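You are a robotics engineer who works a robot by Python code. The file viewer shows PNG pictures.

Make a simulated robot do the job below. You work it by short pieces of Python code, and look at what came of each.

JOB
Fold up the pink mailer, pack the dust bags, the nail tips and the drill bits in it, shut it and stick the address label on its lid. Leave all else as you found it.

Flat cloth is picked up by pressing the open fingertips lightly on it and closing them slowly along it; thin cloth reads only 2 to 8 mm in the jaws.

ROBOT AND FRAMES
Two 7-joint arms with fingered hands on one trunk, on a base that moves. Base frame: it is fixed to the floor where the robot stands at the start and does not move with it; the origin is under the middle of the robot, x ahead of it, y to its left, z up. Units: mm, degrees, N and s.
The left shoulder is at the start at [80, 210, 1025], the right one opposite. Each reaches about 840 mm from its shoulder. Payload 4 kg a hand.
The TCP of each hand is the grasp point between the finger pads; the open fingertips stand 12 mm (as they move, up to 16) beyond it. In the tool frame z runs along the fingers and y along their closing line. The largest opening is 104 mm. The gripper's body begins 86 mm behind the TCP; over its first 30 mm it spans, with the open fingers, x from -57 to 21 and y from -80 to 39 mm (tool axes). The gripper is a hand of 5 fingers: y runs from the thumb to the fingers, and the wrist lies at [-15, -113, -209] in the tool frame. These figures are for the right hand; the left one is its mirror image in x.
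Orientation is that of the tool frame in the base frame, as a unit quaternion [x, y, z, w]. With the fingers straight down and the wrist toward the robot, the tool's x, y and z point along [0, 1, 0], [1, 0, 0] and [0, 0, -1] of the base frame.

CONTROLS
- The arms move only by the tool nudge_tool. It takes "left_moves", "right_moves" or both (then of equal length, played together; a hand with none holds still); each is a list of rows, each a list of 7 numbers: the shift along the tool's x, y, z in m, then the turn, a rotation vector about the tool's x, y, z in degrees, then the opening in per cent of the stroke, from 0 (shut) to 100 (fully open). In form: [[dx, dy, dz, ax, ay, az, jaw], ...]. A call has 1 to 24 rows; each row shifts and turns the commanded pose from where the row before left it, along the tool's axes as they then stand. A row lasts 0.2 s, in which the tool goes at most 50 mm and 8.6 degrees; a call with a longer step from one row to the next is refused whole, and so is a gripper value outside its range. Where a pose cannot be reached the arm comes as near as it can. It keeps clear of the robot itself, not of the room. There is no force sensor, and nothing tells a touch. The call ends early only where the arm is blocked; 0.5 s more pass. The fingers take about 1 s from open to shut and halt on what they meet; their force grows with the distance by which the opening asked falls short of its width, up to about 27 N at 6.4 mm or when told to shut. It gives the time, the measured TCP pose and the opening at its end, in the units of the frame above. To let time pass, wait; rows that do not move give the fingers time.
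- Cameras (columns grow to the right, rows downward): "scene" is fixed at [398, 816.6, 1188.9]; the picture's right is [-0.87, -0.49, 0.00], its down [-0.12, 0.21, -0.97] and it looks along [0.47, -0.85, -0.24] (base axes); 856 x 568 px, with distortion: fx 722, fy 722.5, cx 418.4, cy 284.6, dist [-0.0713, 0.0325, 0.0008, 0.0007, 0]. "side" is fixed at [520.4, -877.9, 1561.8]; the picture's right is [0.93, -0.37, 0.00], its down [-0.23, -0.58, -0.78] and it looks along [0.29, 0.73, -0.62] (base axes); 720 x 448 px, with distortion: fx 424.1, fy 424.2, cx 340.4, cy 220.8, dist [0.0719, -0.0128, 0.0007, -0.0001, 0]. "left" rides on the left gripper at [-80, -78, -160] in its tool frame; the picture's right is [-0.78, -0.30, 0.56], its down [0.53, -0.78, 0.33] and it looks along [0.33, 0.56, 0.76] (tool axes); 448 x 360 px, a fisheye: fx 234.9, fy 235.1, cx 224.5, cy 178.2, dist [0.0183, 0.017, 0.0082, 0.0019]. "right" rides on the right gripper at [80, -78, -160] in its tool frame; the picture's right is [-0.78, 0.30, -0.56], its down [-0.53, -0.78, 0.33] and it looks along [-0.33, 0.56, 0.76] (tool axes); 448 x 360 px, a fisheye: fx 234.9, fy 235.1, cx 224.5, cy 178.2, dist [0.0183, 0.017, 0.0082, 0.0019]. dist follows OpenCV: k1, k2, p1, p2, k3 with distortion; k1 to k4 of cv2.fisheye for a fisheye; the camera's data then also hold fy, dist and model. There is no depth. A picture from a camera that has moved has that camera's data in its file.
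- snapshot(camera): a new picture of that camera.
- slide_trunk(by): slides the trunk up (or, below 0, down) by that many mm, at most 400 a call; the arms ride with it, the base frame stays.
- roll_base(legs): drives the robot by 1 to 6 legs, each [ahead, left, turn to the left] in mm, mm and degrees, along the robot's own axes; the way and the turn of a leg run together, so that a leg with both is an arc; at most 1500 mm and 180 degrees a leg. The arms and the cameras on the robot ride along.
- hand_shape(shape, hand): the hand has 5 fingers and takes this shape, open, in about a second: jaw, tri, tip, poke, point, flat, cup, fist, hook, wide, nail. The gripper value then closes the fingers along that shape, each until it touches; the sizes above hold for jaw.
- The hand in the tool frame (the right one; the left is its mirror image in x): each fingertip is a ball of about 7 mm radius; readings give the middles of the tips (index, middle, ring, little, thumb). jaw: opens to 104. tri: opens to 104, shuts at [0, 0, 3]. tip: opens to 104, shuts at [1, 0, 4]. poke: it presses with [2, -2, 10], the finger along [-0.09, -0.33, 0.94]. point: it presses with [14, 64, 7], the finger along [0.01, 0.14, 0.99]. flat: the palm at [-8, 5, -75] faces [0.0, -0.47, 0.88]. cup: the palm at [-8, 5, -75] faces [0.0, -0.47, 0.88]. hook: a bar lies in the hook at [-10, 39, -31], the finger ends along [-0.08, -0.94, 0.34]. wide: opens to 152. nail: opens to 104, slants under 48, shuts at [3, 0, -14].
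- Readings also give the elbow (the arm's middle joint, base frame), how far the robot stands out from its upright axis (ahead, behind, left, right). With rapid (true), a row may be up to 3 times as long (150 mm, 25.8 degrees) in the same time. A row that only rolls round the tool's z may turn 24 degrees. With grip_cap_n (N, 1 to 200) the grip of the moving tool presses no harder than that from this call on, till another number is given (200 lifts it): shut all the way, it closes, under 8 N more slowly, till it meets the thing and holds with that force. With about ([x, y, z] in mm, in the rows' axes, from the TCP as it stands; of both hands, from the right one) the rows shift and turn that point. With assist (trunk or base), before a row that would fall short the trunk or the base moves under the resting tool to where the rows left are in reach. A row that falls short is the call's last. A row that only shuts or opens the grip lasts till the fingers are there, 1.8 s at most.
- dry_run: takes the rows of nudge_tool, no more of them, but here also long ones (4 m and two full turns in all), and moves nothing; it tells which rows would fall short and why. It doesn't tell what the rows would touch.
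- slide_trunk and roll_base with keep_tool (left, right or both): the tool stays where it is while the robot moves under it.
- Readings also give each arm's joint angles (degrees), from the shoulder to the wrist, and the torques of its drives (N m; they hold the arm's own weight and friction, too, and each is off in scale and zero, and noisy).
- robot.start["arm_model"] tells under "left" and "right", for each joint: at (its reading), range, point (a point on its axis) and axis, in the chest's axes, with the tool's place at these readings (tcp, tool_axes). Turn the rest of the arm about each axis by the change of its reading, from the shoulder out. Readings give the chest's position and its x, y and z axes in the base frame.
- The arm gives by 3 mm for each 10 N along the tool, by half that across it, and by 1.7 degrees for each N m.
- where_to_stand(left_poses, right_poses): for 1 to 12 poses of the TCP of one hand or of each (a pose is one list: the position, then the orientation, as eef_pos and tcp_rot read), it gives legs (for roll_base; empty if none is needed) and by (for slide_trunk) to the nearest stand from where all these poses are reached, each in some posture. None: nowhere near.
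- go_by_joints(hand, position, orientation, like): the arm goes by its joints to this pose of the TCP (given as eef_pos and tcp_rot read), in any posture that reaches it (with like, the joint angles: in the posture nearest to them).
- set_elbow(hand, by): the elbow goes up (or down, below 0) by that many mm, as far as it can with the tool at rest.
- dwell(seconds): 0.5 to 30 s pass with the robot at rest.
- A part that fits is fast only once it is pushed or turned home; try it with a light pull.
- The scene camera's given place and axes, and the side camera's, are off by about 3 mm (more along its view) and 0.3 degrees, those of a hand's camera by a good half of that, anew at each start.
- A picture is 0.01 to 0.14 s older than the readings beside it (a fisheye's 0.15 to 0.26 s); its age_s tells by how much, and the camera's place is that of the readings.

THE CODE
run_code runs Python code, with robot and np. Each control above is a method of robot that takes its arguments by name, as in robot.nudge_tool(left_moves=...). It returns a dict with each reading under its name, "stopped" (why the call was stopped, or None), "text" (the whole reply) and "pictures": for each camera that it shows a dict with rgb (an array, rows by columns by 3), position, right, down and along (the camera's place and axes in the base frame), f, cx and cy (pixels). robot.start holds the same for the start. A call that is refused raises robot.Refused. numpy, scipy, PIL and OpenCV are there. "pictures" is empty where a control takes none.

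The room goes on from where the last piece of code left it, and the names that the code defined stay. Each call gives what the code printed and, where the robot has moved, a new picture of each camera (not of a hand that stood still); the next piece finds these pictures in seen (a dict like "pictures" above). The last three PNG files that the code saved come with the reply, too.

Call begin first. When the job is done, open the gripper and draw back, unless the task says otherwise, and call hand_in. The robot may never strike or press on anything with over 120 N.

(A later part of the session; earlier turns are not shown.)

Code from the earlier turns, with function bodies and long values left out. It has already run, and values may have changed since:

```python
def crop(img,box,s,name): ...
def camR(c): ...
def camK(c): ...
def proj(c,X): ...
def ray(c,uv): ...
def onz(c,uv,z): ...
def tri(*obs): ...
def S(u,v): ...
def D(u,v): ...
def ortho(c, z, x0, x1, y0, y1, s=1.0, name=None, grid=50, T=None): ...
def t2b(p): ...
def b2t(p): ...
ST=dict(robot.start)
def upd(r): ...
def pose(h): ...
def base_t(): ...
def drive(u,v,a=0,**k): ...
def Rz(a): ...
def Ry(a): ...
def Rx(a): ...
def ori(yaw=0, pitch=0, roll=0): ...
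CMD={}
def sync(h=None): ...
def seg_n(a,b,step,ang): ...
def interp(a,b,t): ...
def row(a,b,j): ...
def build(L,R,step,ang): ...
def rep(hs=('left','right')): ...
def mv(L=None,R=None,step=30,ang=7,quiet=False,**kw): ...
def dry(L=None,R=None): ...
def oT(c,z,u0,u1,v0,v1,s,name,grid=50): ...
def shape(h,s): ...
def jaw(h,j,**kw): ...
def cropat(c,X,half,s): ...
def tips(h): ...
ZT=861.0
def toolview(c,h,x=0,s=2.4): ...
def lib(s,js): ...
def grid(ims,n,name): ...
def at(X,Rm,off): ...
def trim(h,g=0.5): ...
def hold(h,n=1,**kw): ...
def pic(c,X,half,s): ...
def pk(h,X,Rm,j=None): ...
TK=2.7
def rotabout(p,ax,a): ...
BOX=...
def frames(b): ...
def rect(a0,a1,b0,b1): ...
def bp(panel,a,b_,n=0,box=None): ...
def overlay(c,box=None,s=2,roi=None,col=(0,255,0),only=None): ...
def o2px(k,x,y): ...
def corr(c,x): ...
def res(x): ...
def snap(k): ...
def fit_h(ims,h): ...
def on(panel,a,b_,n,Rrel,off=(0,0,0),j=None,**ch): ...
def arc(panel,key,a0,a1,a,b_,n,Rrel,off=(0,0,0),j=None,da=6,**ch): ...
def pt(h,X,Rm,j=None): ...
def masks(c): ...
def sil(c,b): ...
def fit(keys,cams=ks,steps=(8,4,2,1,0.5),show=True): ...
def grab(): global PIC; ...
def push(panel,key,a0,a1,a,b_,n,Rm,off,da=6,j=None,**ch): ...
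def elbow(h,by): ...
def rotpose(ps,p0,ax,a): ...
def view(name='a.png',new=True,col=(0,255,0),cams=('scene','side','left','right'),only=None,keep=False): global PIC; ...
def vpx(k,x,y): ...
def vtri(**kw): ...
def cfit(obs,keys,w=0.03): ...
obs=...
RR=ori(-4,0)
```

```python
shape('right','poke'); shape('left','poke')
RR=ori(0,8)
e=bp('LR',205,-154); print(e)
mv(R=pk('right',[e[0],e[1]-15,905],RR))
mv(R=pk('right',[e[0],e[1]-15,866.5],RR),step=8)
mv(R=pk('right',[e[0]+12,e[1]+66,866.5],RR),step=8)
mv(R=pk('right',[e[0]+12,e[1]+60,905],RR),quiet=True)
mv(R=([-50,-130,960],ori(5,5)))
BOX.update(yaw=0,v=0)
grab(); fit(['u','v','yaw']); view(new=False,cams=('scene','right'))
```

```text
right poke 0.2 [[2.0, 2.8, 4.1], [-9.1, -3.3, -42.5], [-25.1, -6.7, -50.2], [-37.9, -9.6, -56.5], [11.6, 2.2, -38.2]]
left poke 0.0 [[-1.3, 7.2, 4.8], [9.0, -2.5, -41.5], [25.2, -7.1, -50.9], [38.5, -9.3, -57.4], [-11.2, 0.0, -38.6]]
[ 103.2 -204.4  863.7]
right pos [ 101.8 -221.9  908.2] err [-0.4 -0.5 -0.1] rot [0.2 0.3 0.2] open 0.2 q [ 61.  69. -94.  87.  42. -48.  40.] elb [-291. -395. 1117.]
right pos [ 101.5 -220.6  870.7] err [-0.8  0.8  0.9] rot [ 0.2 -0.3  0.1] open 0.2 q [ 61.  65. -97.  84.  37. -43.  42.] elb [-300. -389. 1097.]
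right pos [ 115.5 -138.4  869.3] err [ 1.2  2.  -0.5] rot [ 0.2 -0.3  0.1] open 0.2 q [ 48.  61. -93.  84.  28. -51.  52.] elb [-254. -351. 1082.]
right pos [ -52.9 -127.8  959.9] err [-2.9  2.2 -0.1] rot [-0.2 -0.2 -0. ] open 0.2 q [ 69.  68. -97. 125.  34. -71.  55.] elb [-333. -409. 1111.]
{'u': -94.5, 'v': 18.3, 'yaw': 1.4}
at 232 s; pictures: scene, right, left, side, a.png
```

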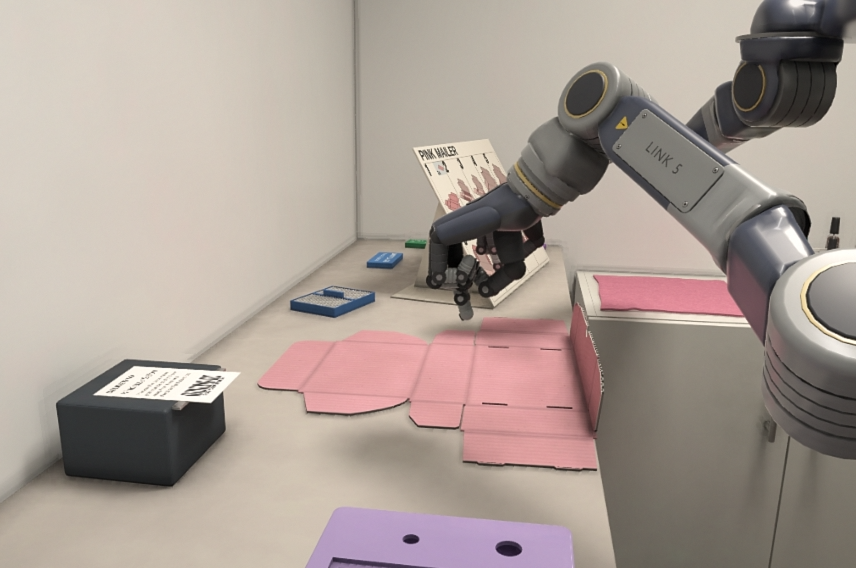

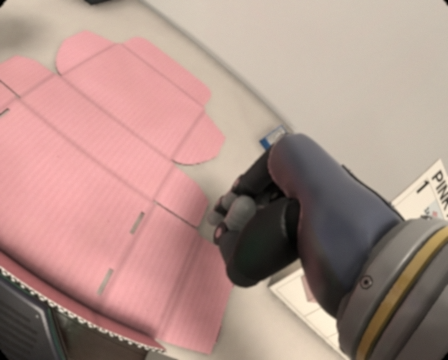

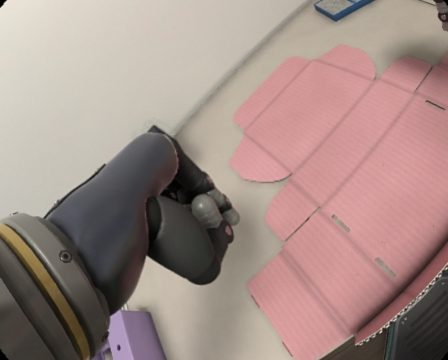

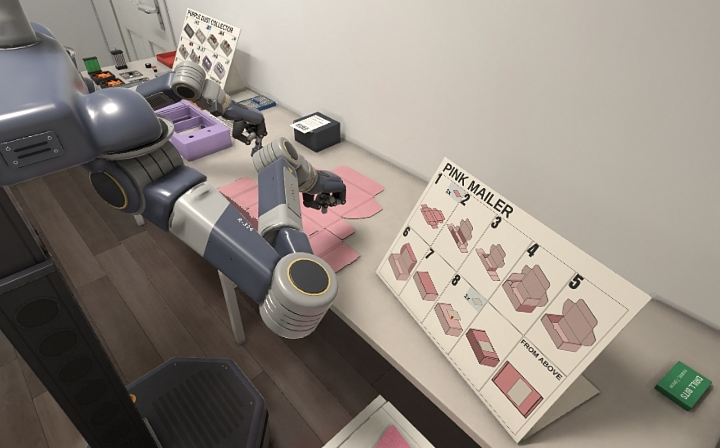

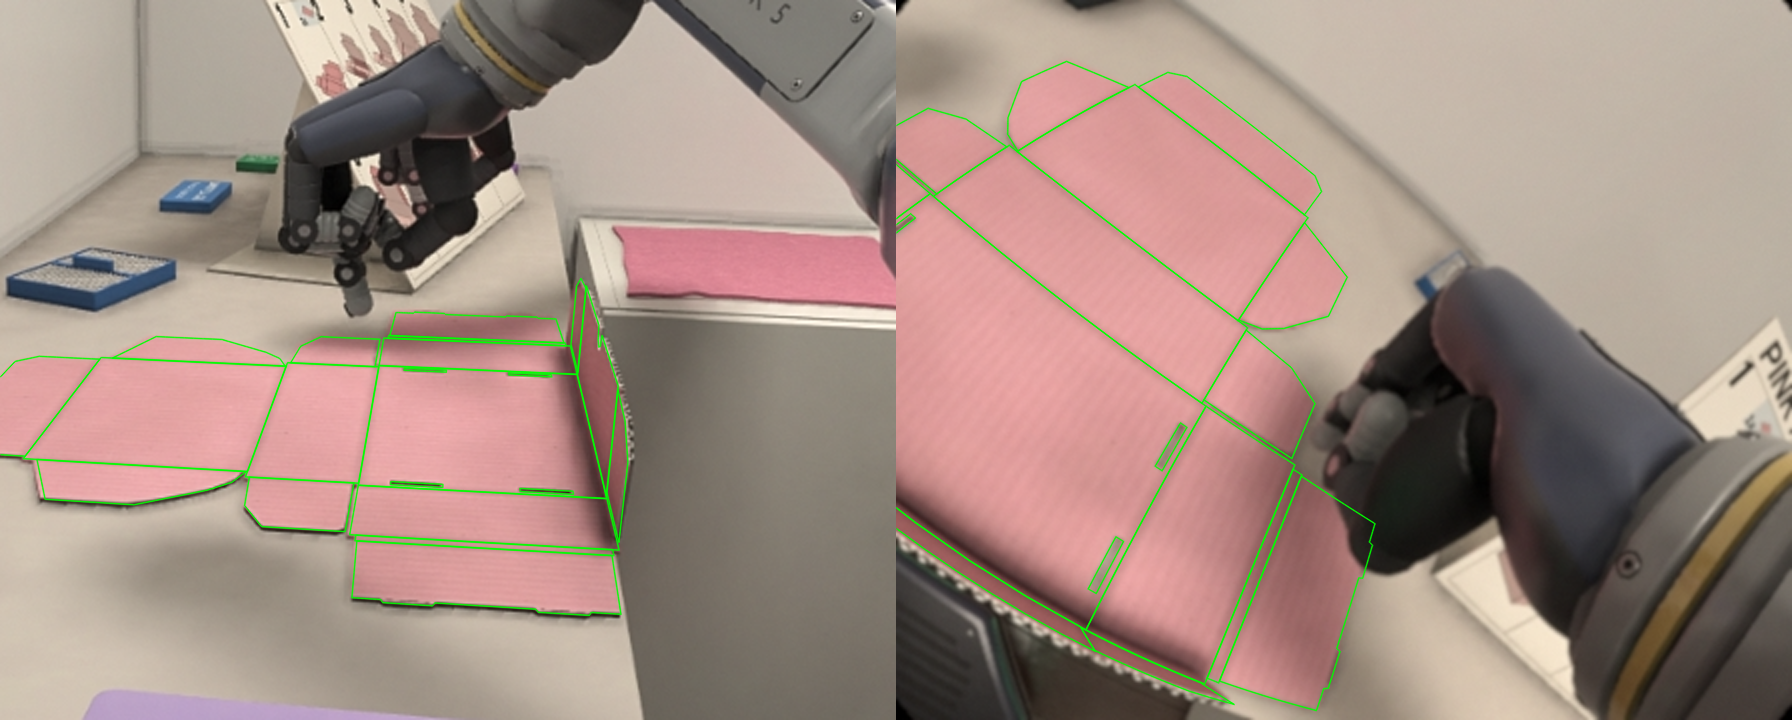

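```python
mv(L=([60,215,980],ori(0,8)),R=([60,-180,980],ori(0,8)),quiet=True)
drive(-620,20,0); sync()
RL=RR=ori(0,8)
a=bp('base',80,205); b=bp('base',80,-205)
mv(L=pk('left',[a[0],a[1],900],RL),R=pk('right',[b[0],b[1],900],RR),quiet=True)
mv(L=pk('left',[a[0],a[1],866.5],RL),R=pk('right',[b[0],b[1],866.5],RR),step=8,quiet=True)
mv(L=pk('left',[-60,a[1],866.5],RL),R=pk('right',[-60,b[1],866.5],RR),step=6)
mv(L=pk('left',[-55,a[1],910],RL),R=pk('right',[-55,b[1],910],RR),quiet=True)
mv(L=([-70,200,990],RL),R=([-70,-160,990],RR))
BOX.update(u=-129,yaw=0)
grab(); fit(['u','v','yaw']); view(new=False,cams=('left','right'))
```

```text
base [-617.    16.2    0.6]
left pos [-60.2 227.4 869.3] err [ 0.8  0.3 -0.5] rot [-0.2 -0.1  0.1] open 0.0 q [ 57.  45. -86.  96.  18. -60.  40.] elb [-442.  419. 1010.]
right pos [ -60.  -187.3  870.6] err [ 1.  -0.5  0.8] rot [-0.2 -0.1 -0.1] open 0.2 q [ 59.  58. -98.  97.  22. -56.  54.] elb [-417. -415. 1066.]
left pos [-68.4 199.6 990.9] err [ 1.6 -0.4  0.9] rot [-0.1 -0.2 -0.1] open 0.0 q [ 47.  58. -74. 107.  29. -80.  45.] elb [-383.  435. 1060.]
right pos [ -71.2 -159.3  991.7] err [-1.2  0.7  1.7] rot [-0.1 -0.1 -0.1] open 0.2 q [ 52.  70. -84. 108.  36. -74.  55.] elb [-377. -421. 1120.]
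{'u': -131.1, 'v': 19.5, 'yaw': 1.2}
at 243 s; pictures: scene, right, left, side, a.png
```

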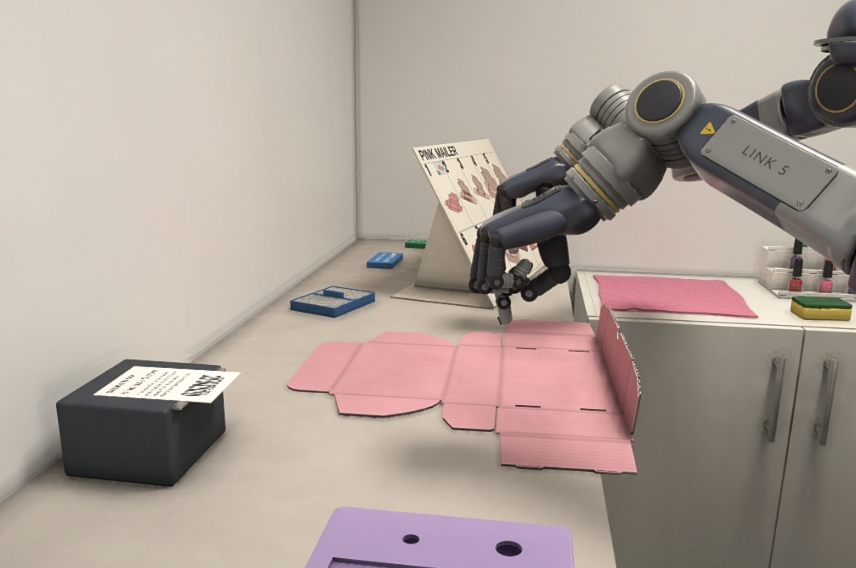

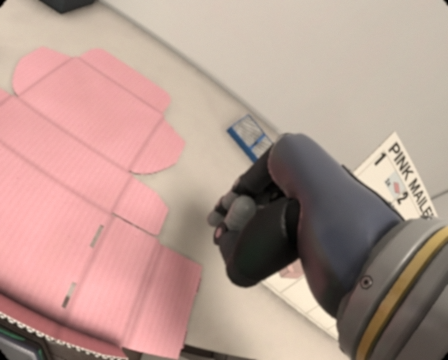

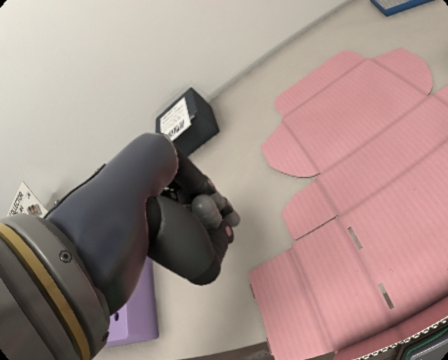

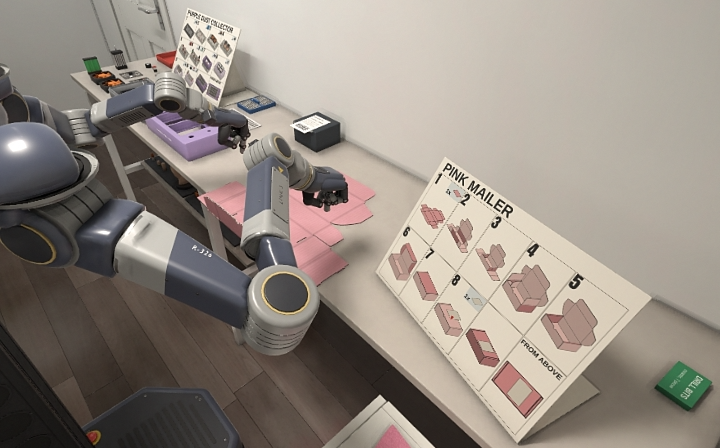

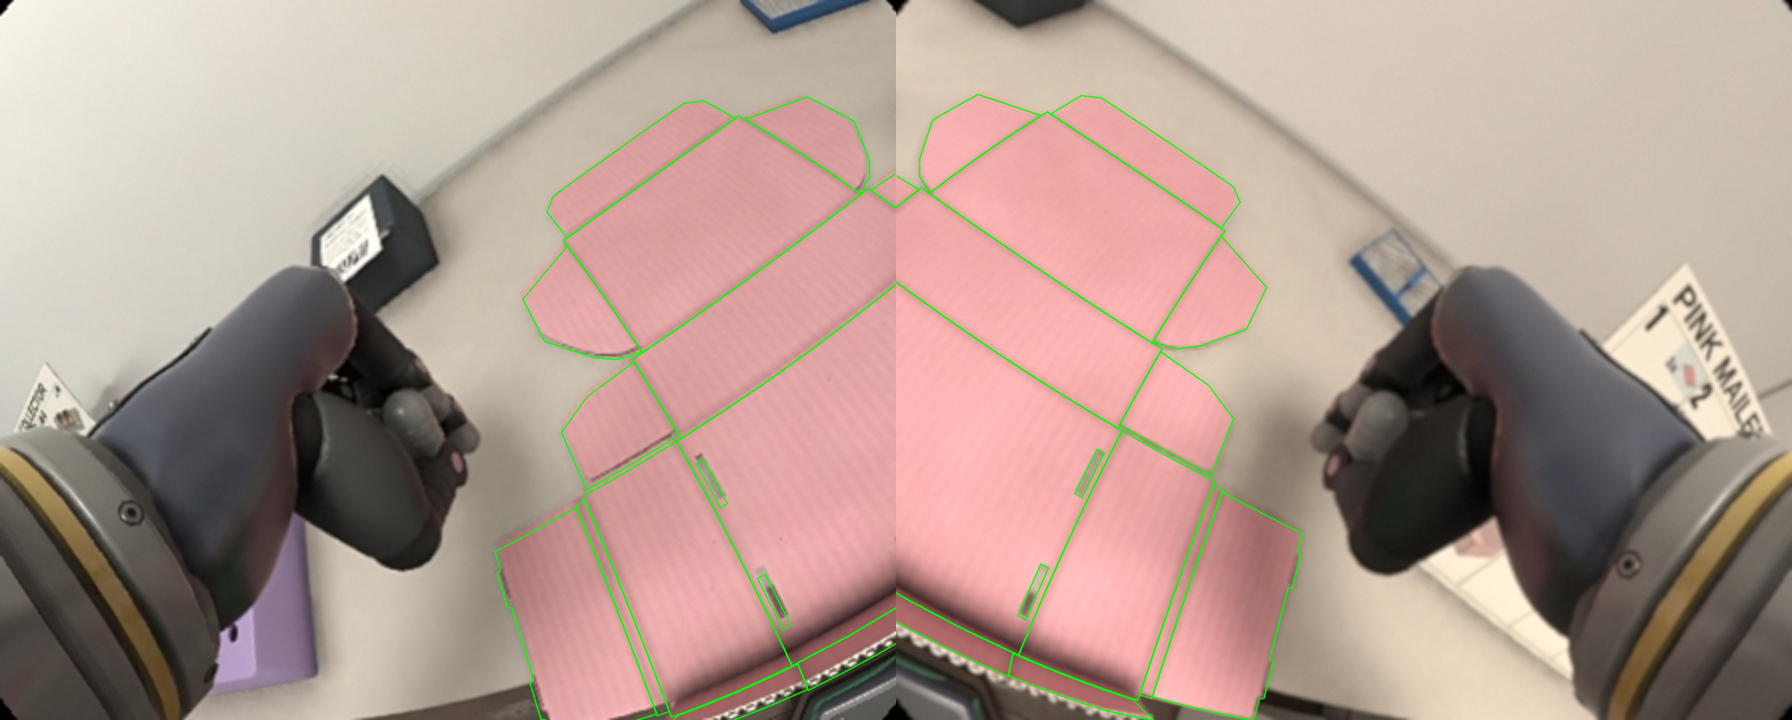

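```python
BOX.update(u=-130,v=19.5,yaw=1)
shape('left','point'); shape('right','point')
PT={'left':np.array([-13,62,1.]),'right':np.array([13,62,1.])}
RL=Ry(10)@ori(-88,0)
def baserot(th):
    Rm=Rz(BOX['yaw'])@Ry(th); c=bp('base',70.3,0)-Rm@np.array([70.3,0,0])
    return dict(BOX,u=c[0],v=c[1],z=c[2],pitch=th,B=th)
def liftp(th,n=-10): return pt('right',bp('base',-58,20,n,baserot(th)),ori(30,55-th*0.25))
pR=[pt('right',[-260,10,960],ori(30,35)),pt('right',bp('base',-100,10,-22),ori(30,55)),liftp(0,-20)]
dry(R=pR+[liftp(t) for t in(20,45,75)]); dry(L=[pt('left',bp('B',98,75,40),RL),pt('left',bp('B',98,75,0),RL)])
mv(L=pt('left',bp('B',98,75,60),RL),R=pR[0])
mv(L=pt('left',bp('B',98,75,15),RL),R=pR[1])
mv(L=pt('left',bp('B',98,75,-6),RL),R=pR[2],step=6)
print(tips('left')[0],tips('right')[0])
view(col=None)
```

```text
left point 0.0 [[-14.2, 65.1, -1.2], [10.3, -7.6, -52.2], [25.1, -10.2, -57.3], [37.8, -10.1, -60.6], [-17.8, 34.2, -26.9]]
right point 0.2 [[13.9, 63.4, -0.9], [-9.6, -7.9, -52.7], [-24.2, -10.8, -56.1], [-38.0, -10.6, -59.8], [17.9, 32.7, -27.4]]
every row is in reach
right fingertips at the last pose, as now bent (base frame): [[675.0, 18.0, 989.0], [637.0, -65.0, 987.0], [645.0, -78.0, 989.0], [653.0, -88.0, 992.0], [646.0, -10.0, 991.0]]
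every row is in reach
left fingertips at the last pose, as now bent (base frame): [[721.0, 94.0, 865.0], [726.0, 171.0, 917.0], [739.0, 180.0, 919.0], [751.0, 184.0, 921.0], [710.0, 124.0, 892.0]]
left pos [-20.2 159.8 923.2] err [2.3 1.2 0.4] rot [-0.3 -0.1 -0.1] open 0.0 q [ 17.  74. -63.  28.  97. -90. -78.] elb [-269.  331. 1132.]
right pos [-297.3  -26.   925.9] err [0.7 0.9 0.6] rot [ 0.  -0.2 -0.1] open 95.6 q [ -2. -49. -12. 133.  46. -22. -59.] elb [-774. -200. 1041.]
left pos [-21.2 157.9 876.1] err [ 1.3 -0.7 -1.7] rot [-0.3 -0.1  0. ] open 0.0 q [ 14.  70. -63.  22.  96. -87. -83.] elb [-269.  319. 1114.]
right pos [-254.7   -3.3  791.1] err [ 0.4 -1.6 -0.4] rot [-0.1 -0.1 -0. ] open 95.6 q [-70. -31.  12.  85.  46.  45. -30.] elb [-593. -348.  977.]
left pos [-20.3 159.  862.3] err [2.2 0.3 5.5] rot [-2.  -0.1  0.1] open 0.0 q [ 12.  70. -61.  17.  96. -86. -87.] elb [-269.  313. 1112.]
right pos [-213.     7.3  793.5] err [ 0.4 -1.7  0. ] rot [-0.2 -0.2  0. ] open 95.6 q [-75. -26.  22.  82.  44.  39. -28.] elb [-581. -330.  962.]
[-32.4  95.3 867.8] [-189.6   37.6  844.3]
at 254 s; pictures: scene, right, left, side, a.png
```

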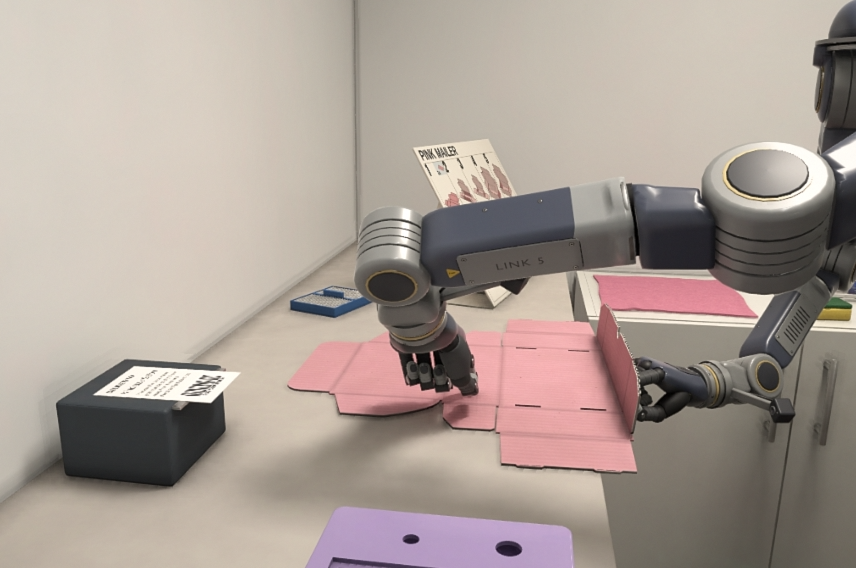

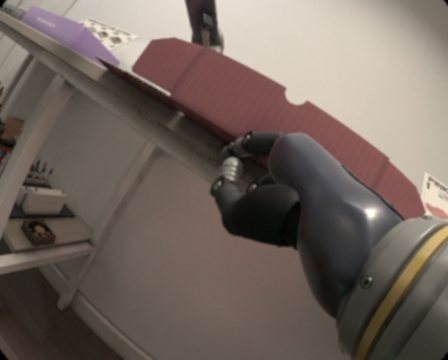

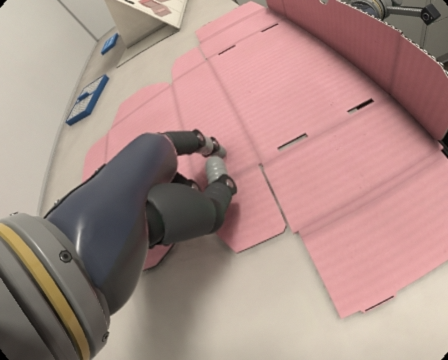

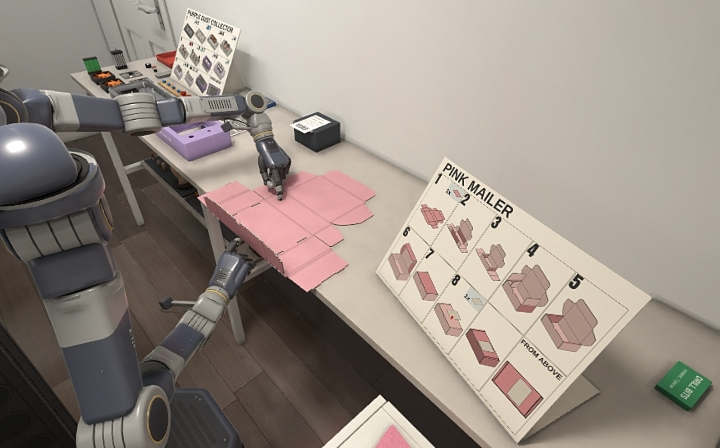

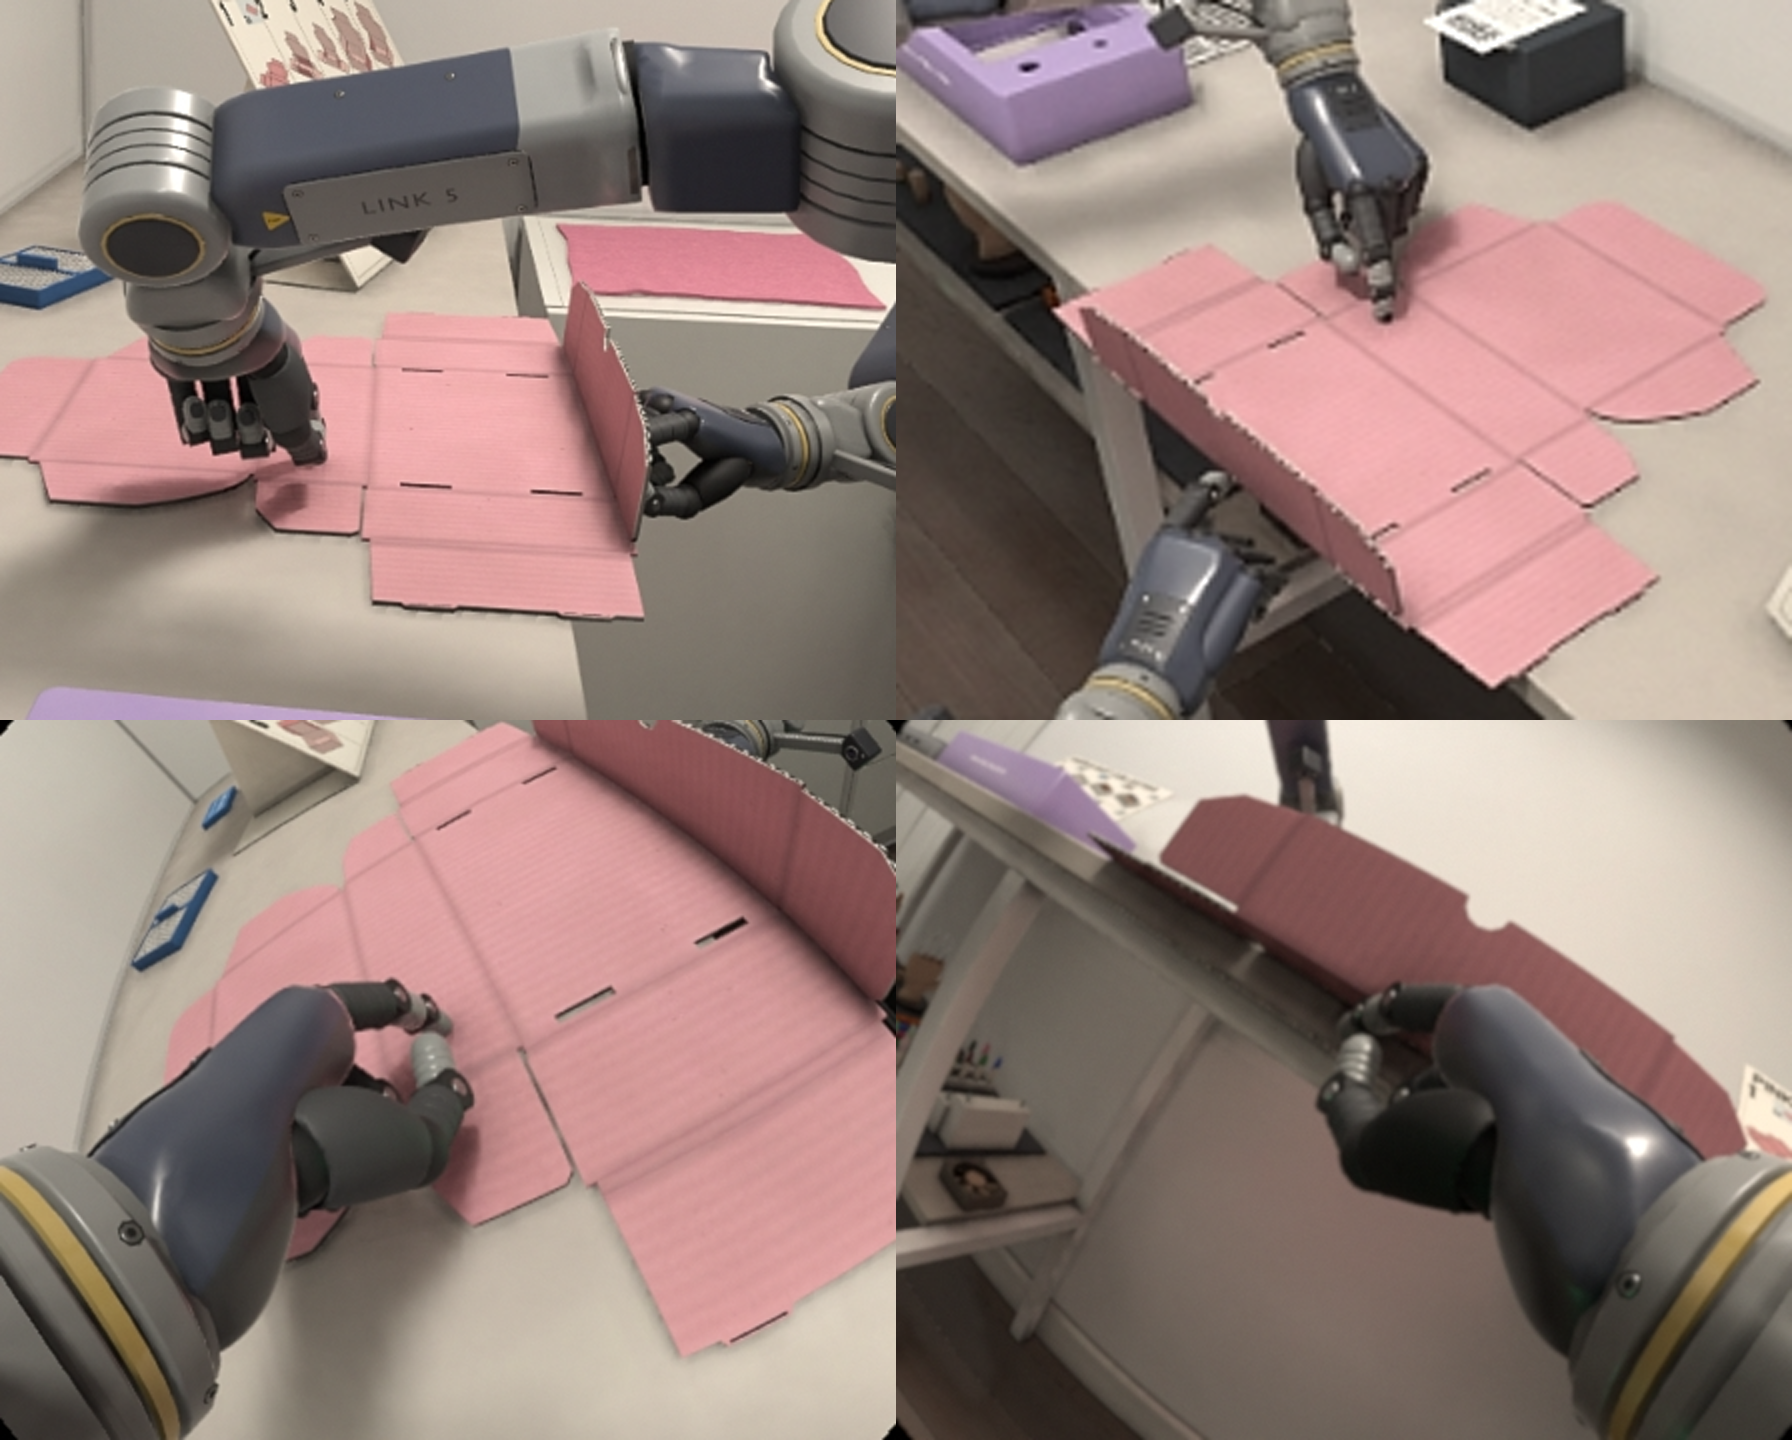

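```python
def liftp(th,n=-10): return pt('right',bp('base',-56,25,n,baserot(th)),ori(30-th*0.25,55-th*0.2))
mv(R=[liftp(t) for t in np.arange(0,56,5)],step=12)
print(tips('left')[0],tips('right')[0])
BFL=dict(BOX); BOX.update(baserot(55)); view(); BOX.update(BFL)
```

```text
right pos [-179.    19.5  920.1] err [1.6 0.3 1. ] rot [-0.   0.   0.1] open 95.6 q [ -34.  -17.   -6.  113.  119.   28. -121.] elb [-622. -251.  943.]
[-32.2  93.5 868.2] [-138.7   45.2  964.2]
at 257 s; pictures: scene, right, side, a.png
```

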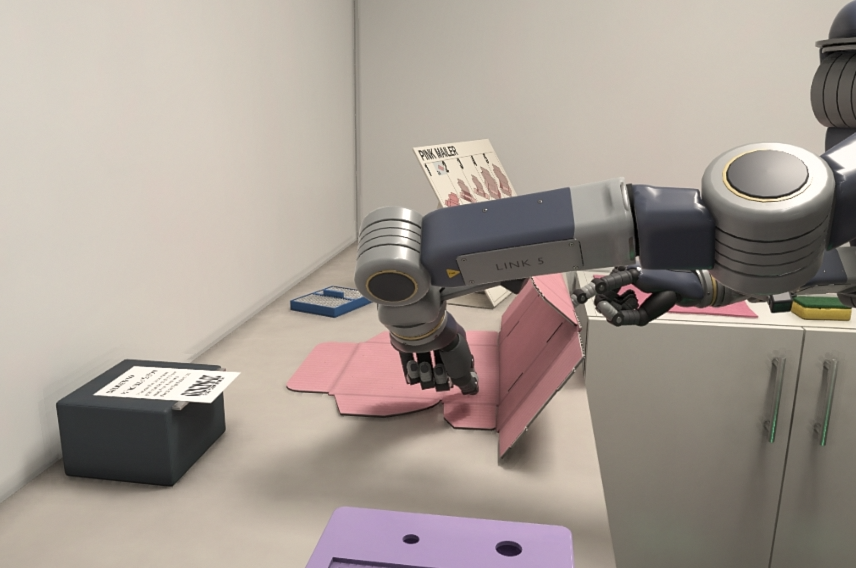

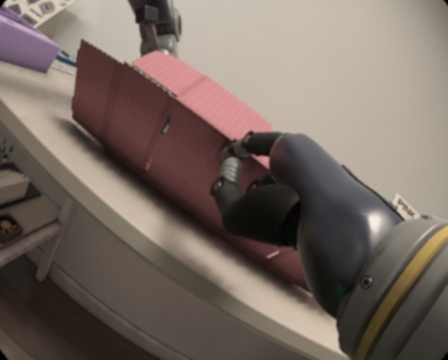

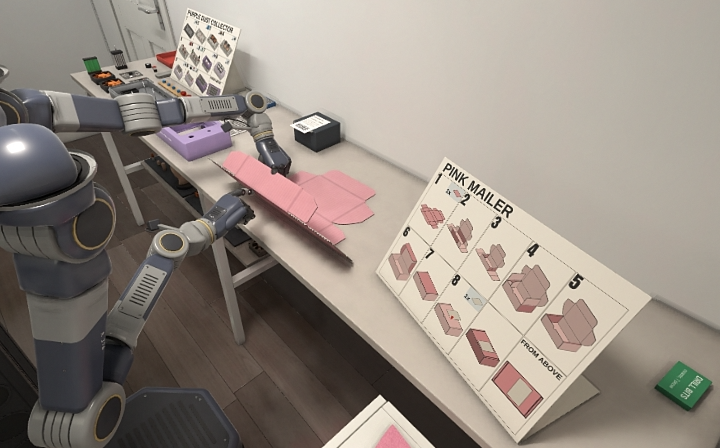

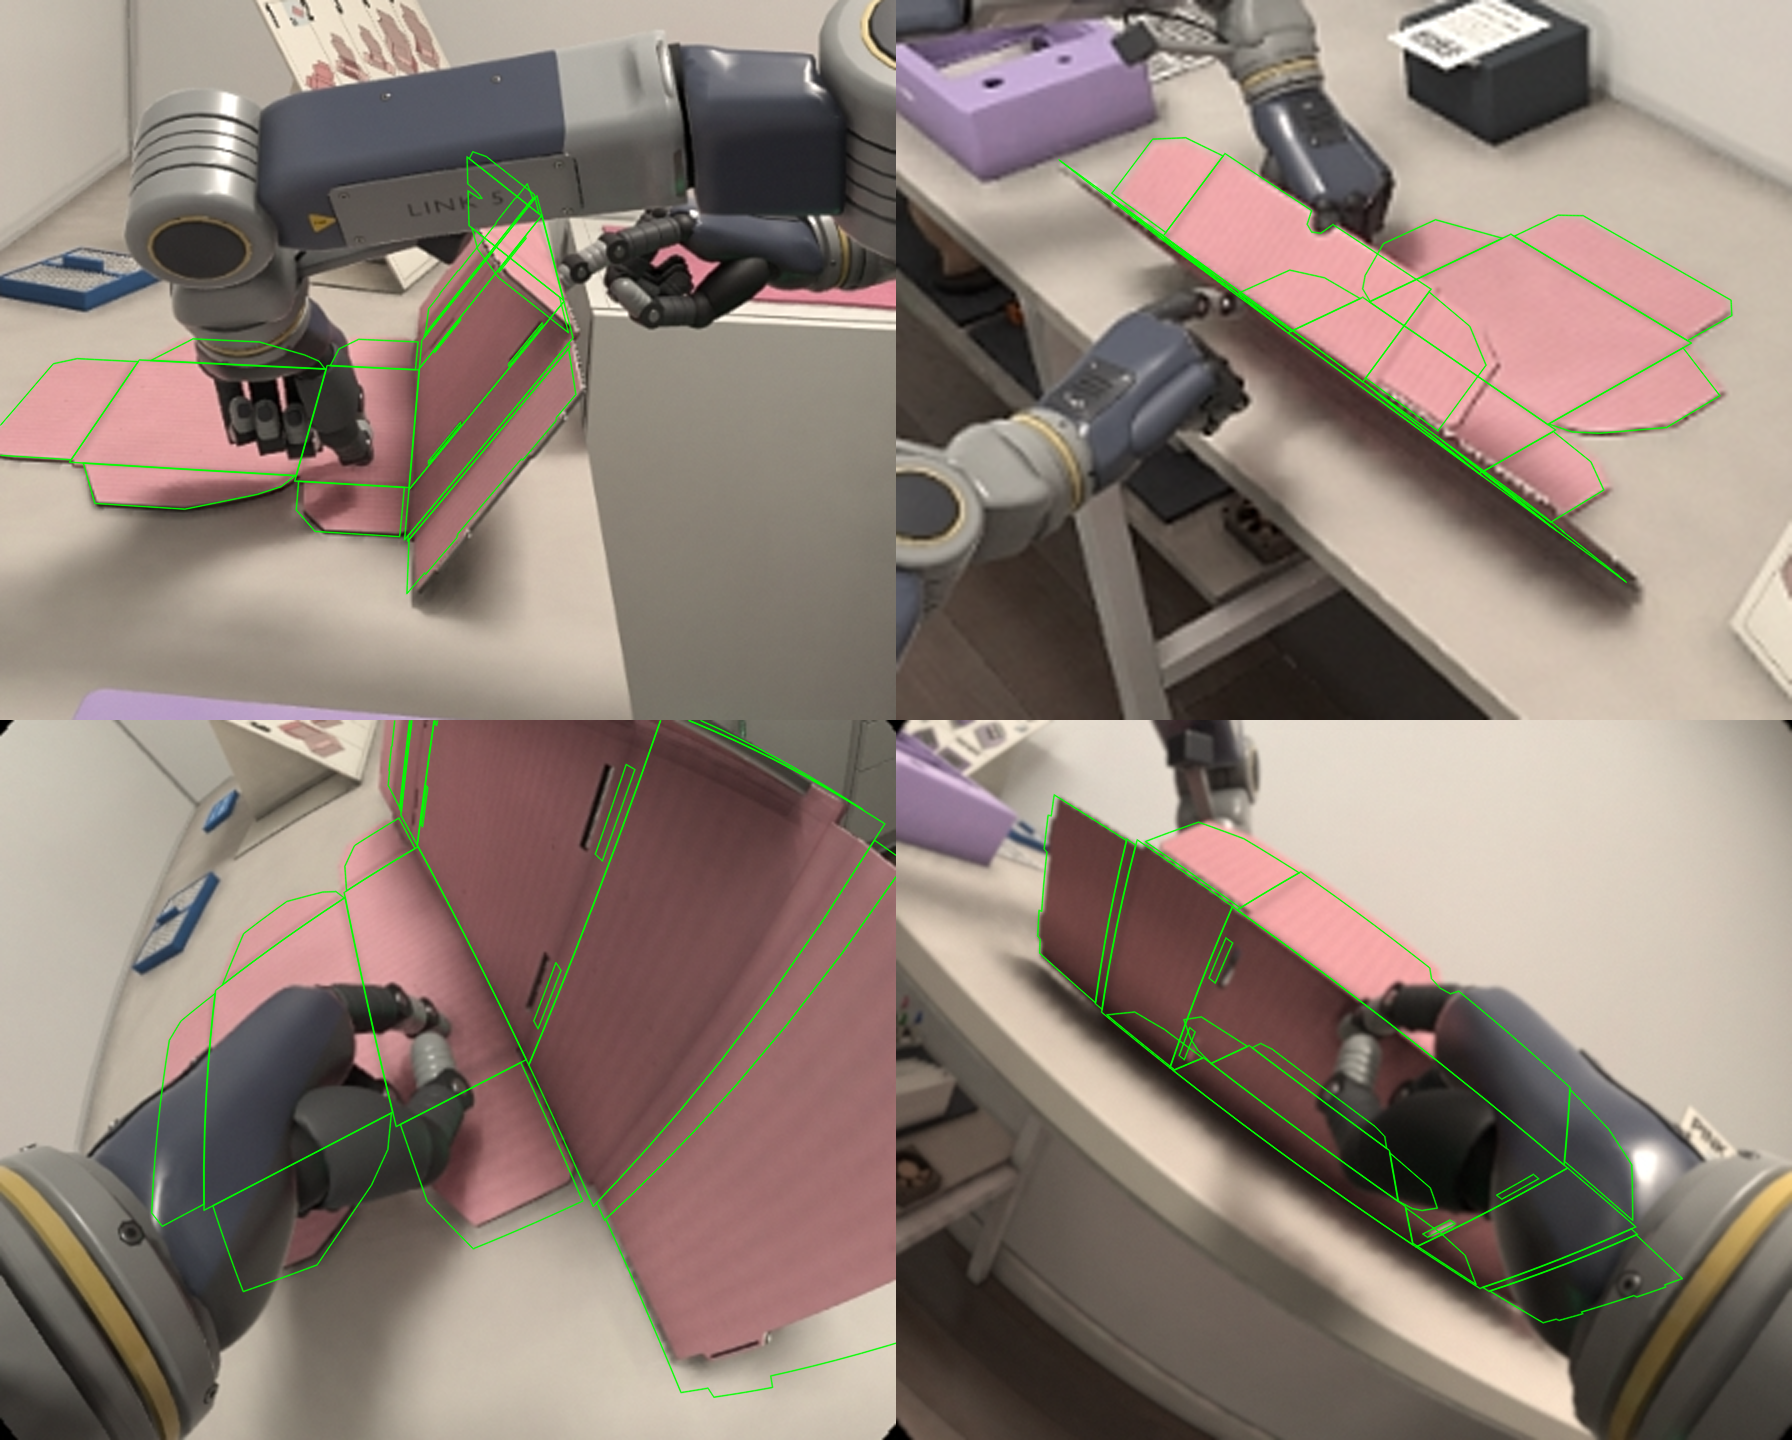

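```python
mv(R=[liftp(t) for t in np.arange(58,79,4)],step=12)
print(tips('left')[0],tips('right')[0])
BOX.update(baserot(78)); view('a.png',cams=('scene','side')); BOX.update(BFL)
mv(R=[liftp(t) for t in np.arange(72,30,-6)],step=15)
BOX.update(baserot(42)); view('b.png',cams=('scene','side')); BOX.update(BFL)
```

```text
right pos [-143.    23.8  949. ] err [-1.5  0.3  2.4] rot [ 0.  -0.4  0.4] open 95.6 q [ -35.   -5.   -5.  113.  134.   42. -136.] elb [-569. -213.  925.]
[-32.3  92.5 867.6] [-98.   46.2 988.9]
right pos [-203.    16.1  886. ] err [ 0.1 -0.5  1.4] rot [ 0.  -0.2  0.3] open 95.6 q [-30. -24.  -6. 107.  81.  16. -82.] elb [-654. -263.  959.]
at 261 s; pictures: scene, right, left, side, a.png, b.png
```

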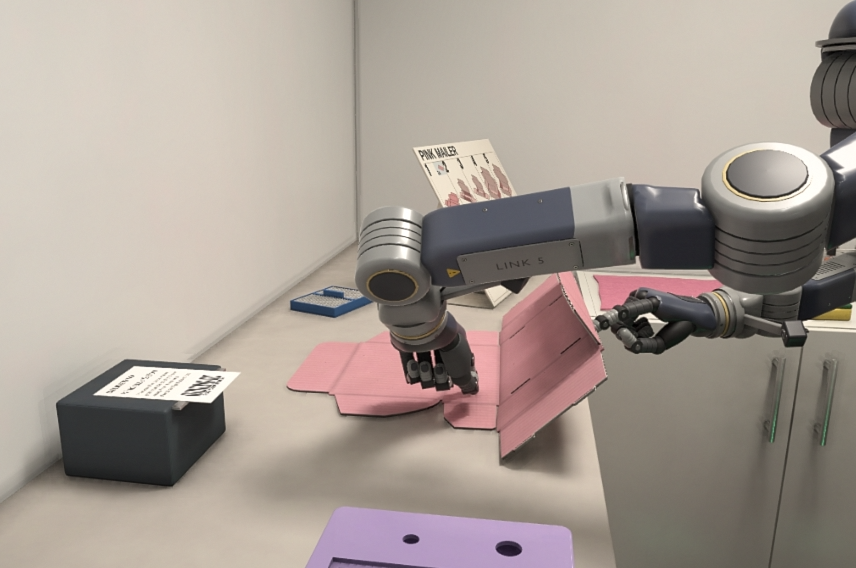

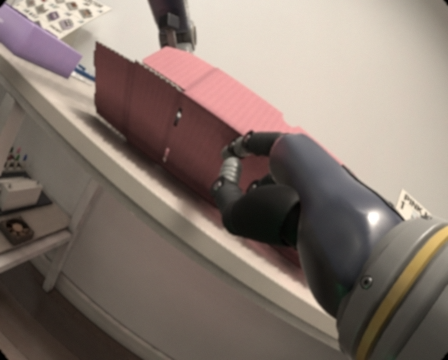

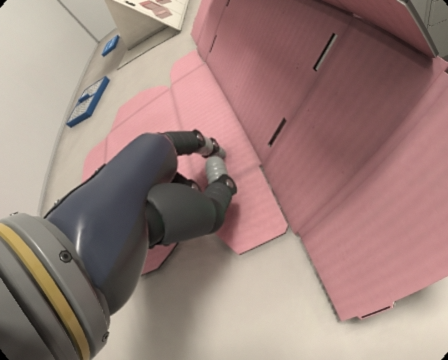

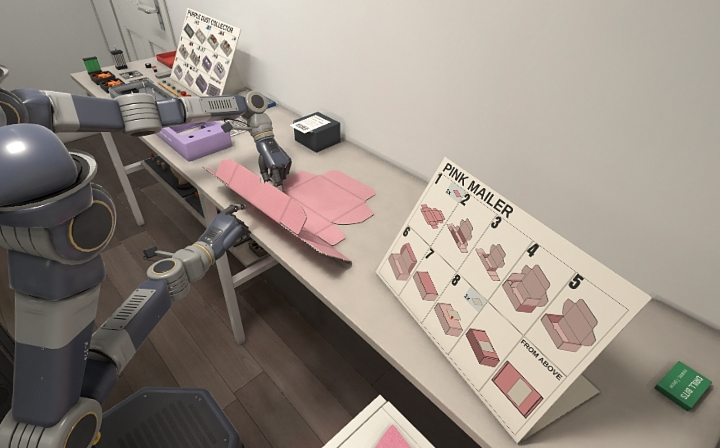

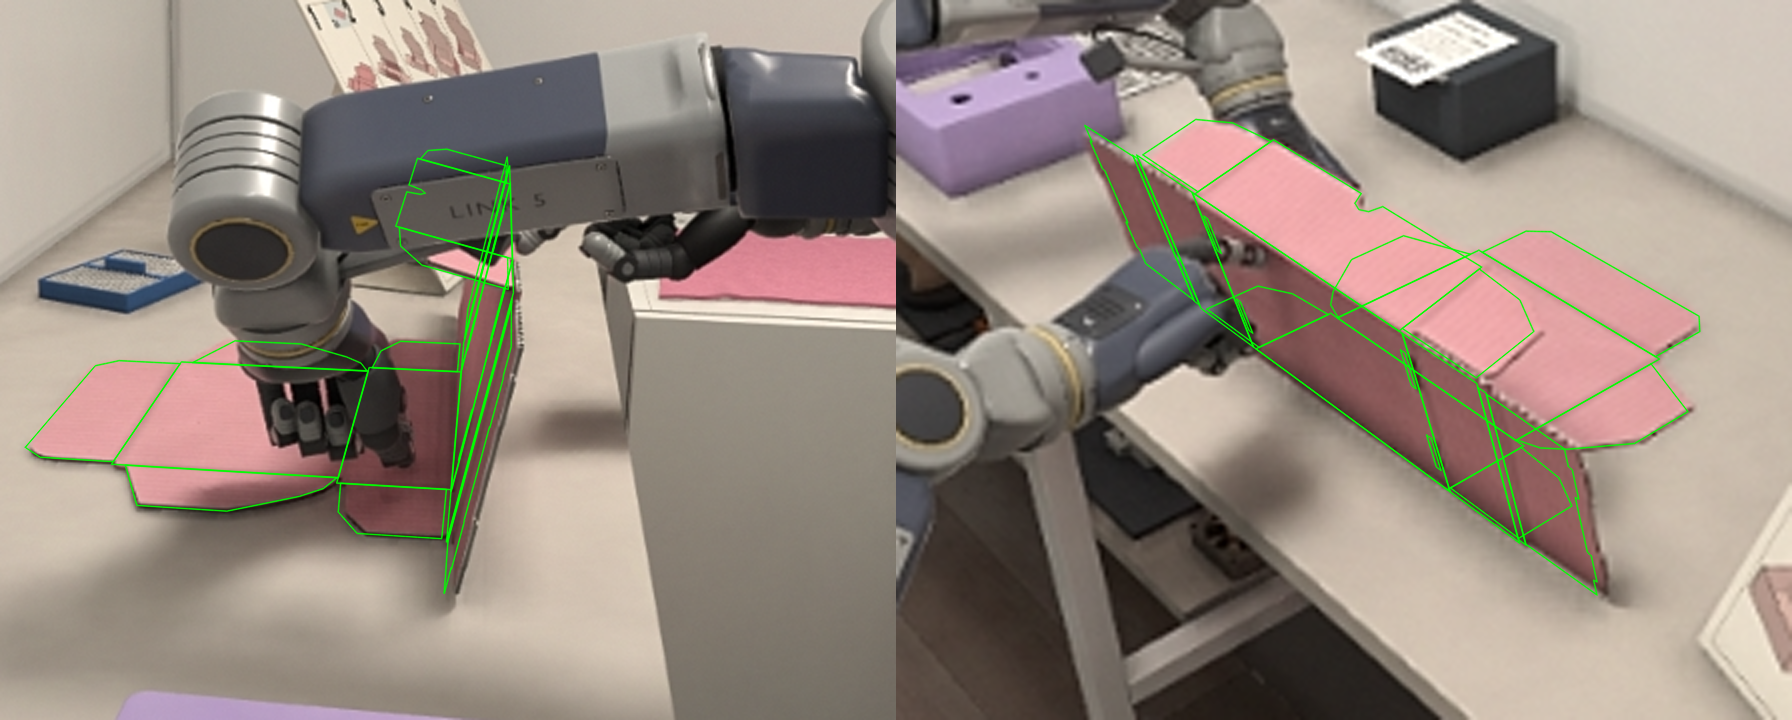

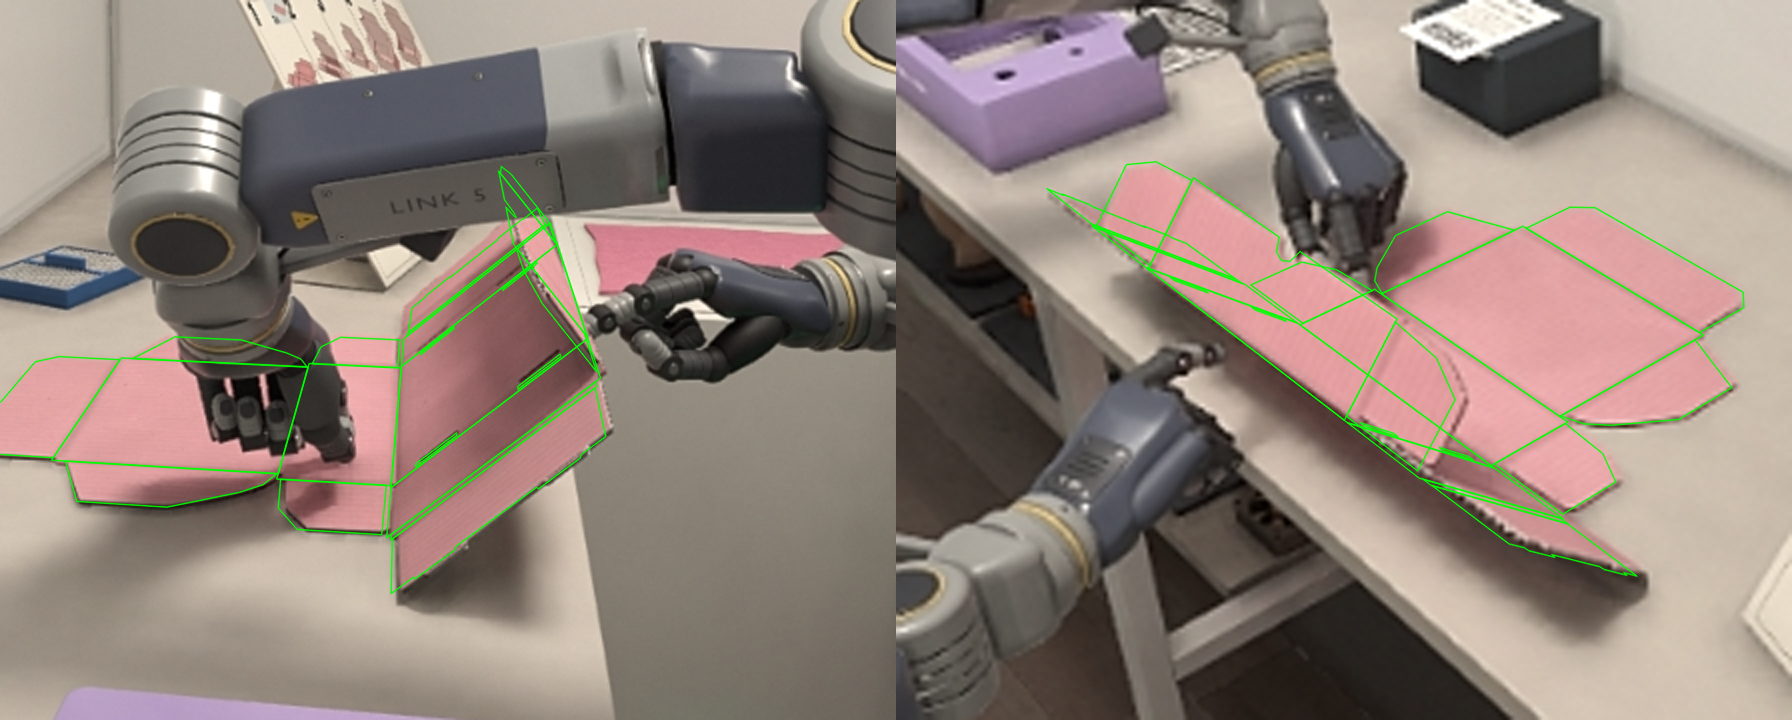

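```python
BFL['v']=14; BOX.update(BFL)
def topp(th,n=-4.5,b=0): return pt('right',bp('F',-83,b,n,baserot(th)),ori(10,max(12,30-(th-42)*0.35)))
mv(R=[pt('right',CMD['right'][0]+CMD['right'][1]@PT['right']+[-25,0,0],ori(20,45)),pt('right',bp('F',-70,0,-35,baserot(42)),ori(15,35)),topp(42,-20)])
mv(R=topp(42,-4.5),step=4)
mv(R=[topp(t) for t in np.arange(46,83,4)],step=10)
print(tips('right')[0]-bp('F',-83,0,-4.5,baserot(82)))
BOX.update(baserot(80)); view('a.png'); BOX.update(BFL)
```

```text
right pos [-222.1  -11.3  952.5] err [ 0.4 -2.3  2.3] rot [ 0.1 -0.3  0.3] open 95.6 q [ -32.  -16.  -13.  129.  139.   56. -143.] elb [-616. -245.  937.]
right pos [-210.4  -10.   941.2] err [ 0.2 -1.3  0.9] rot [ 0.1 -0.4  0.4] open 95.6 q [ -31.  -15.  -12.  126.  140.   53. -143.] elb [-612. -241.  939.]
right pos [-123.9   -7.8  994.8] err [0.3 0.3 1.4] rot [ 0.1 -0.3  0.1] open 95.6 q [ -35.   20.    9.  116.  164.   83. -170.] elb [-466. -133.  935.]
[0.7 0.9 2.6]
at 269 s; pictures: scene, right, left, side, a.png
```

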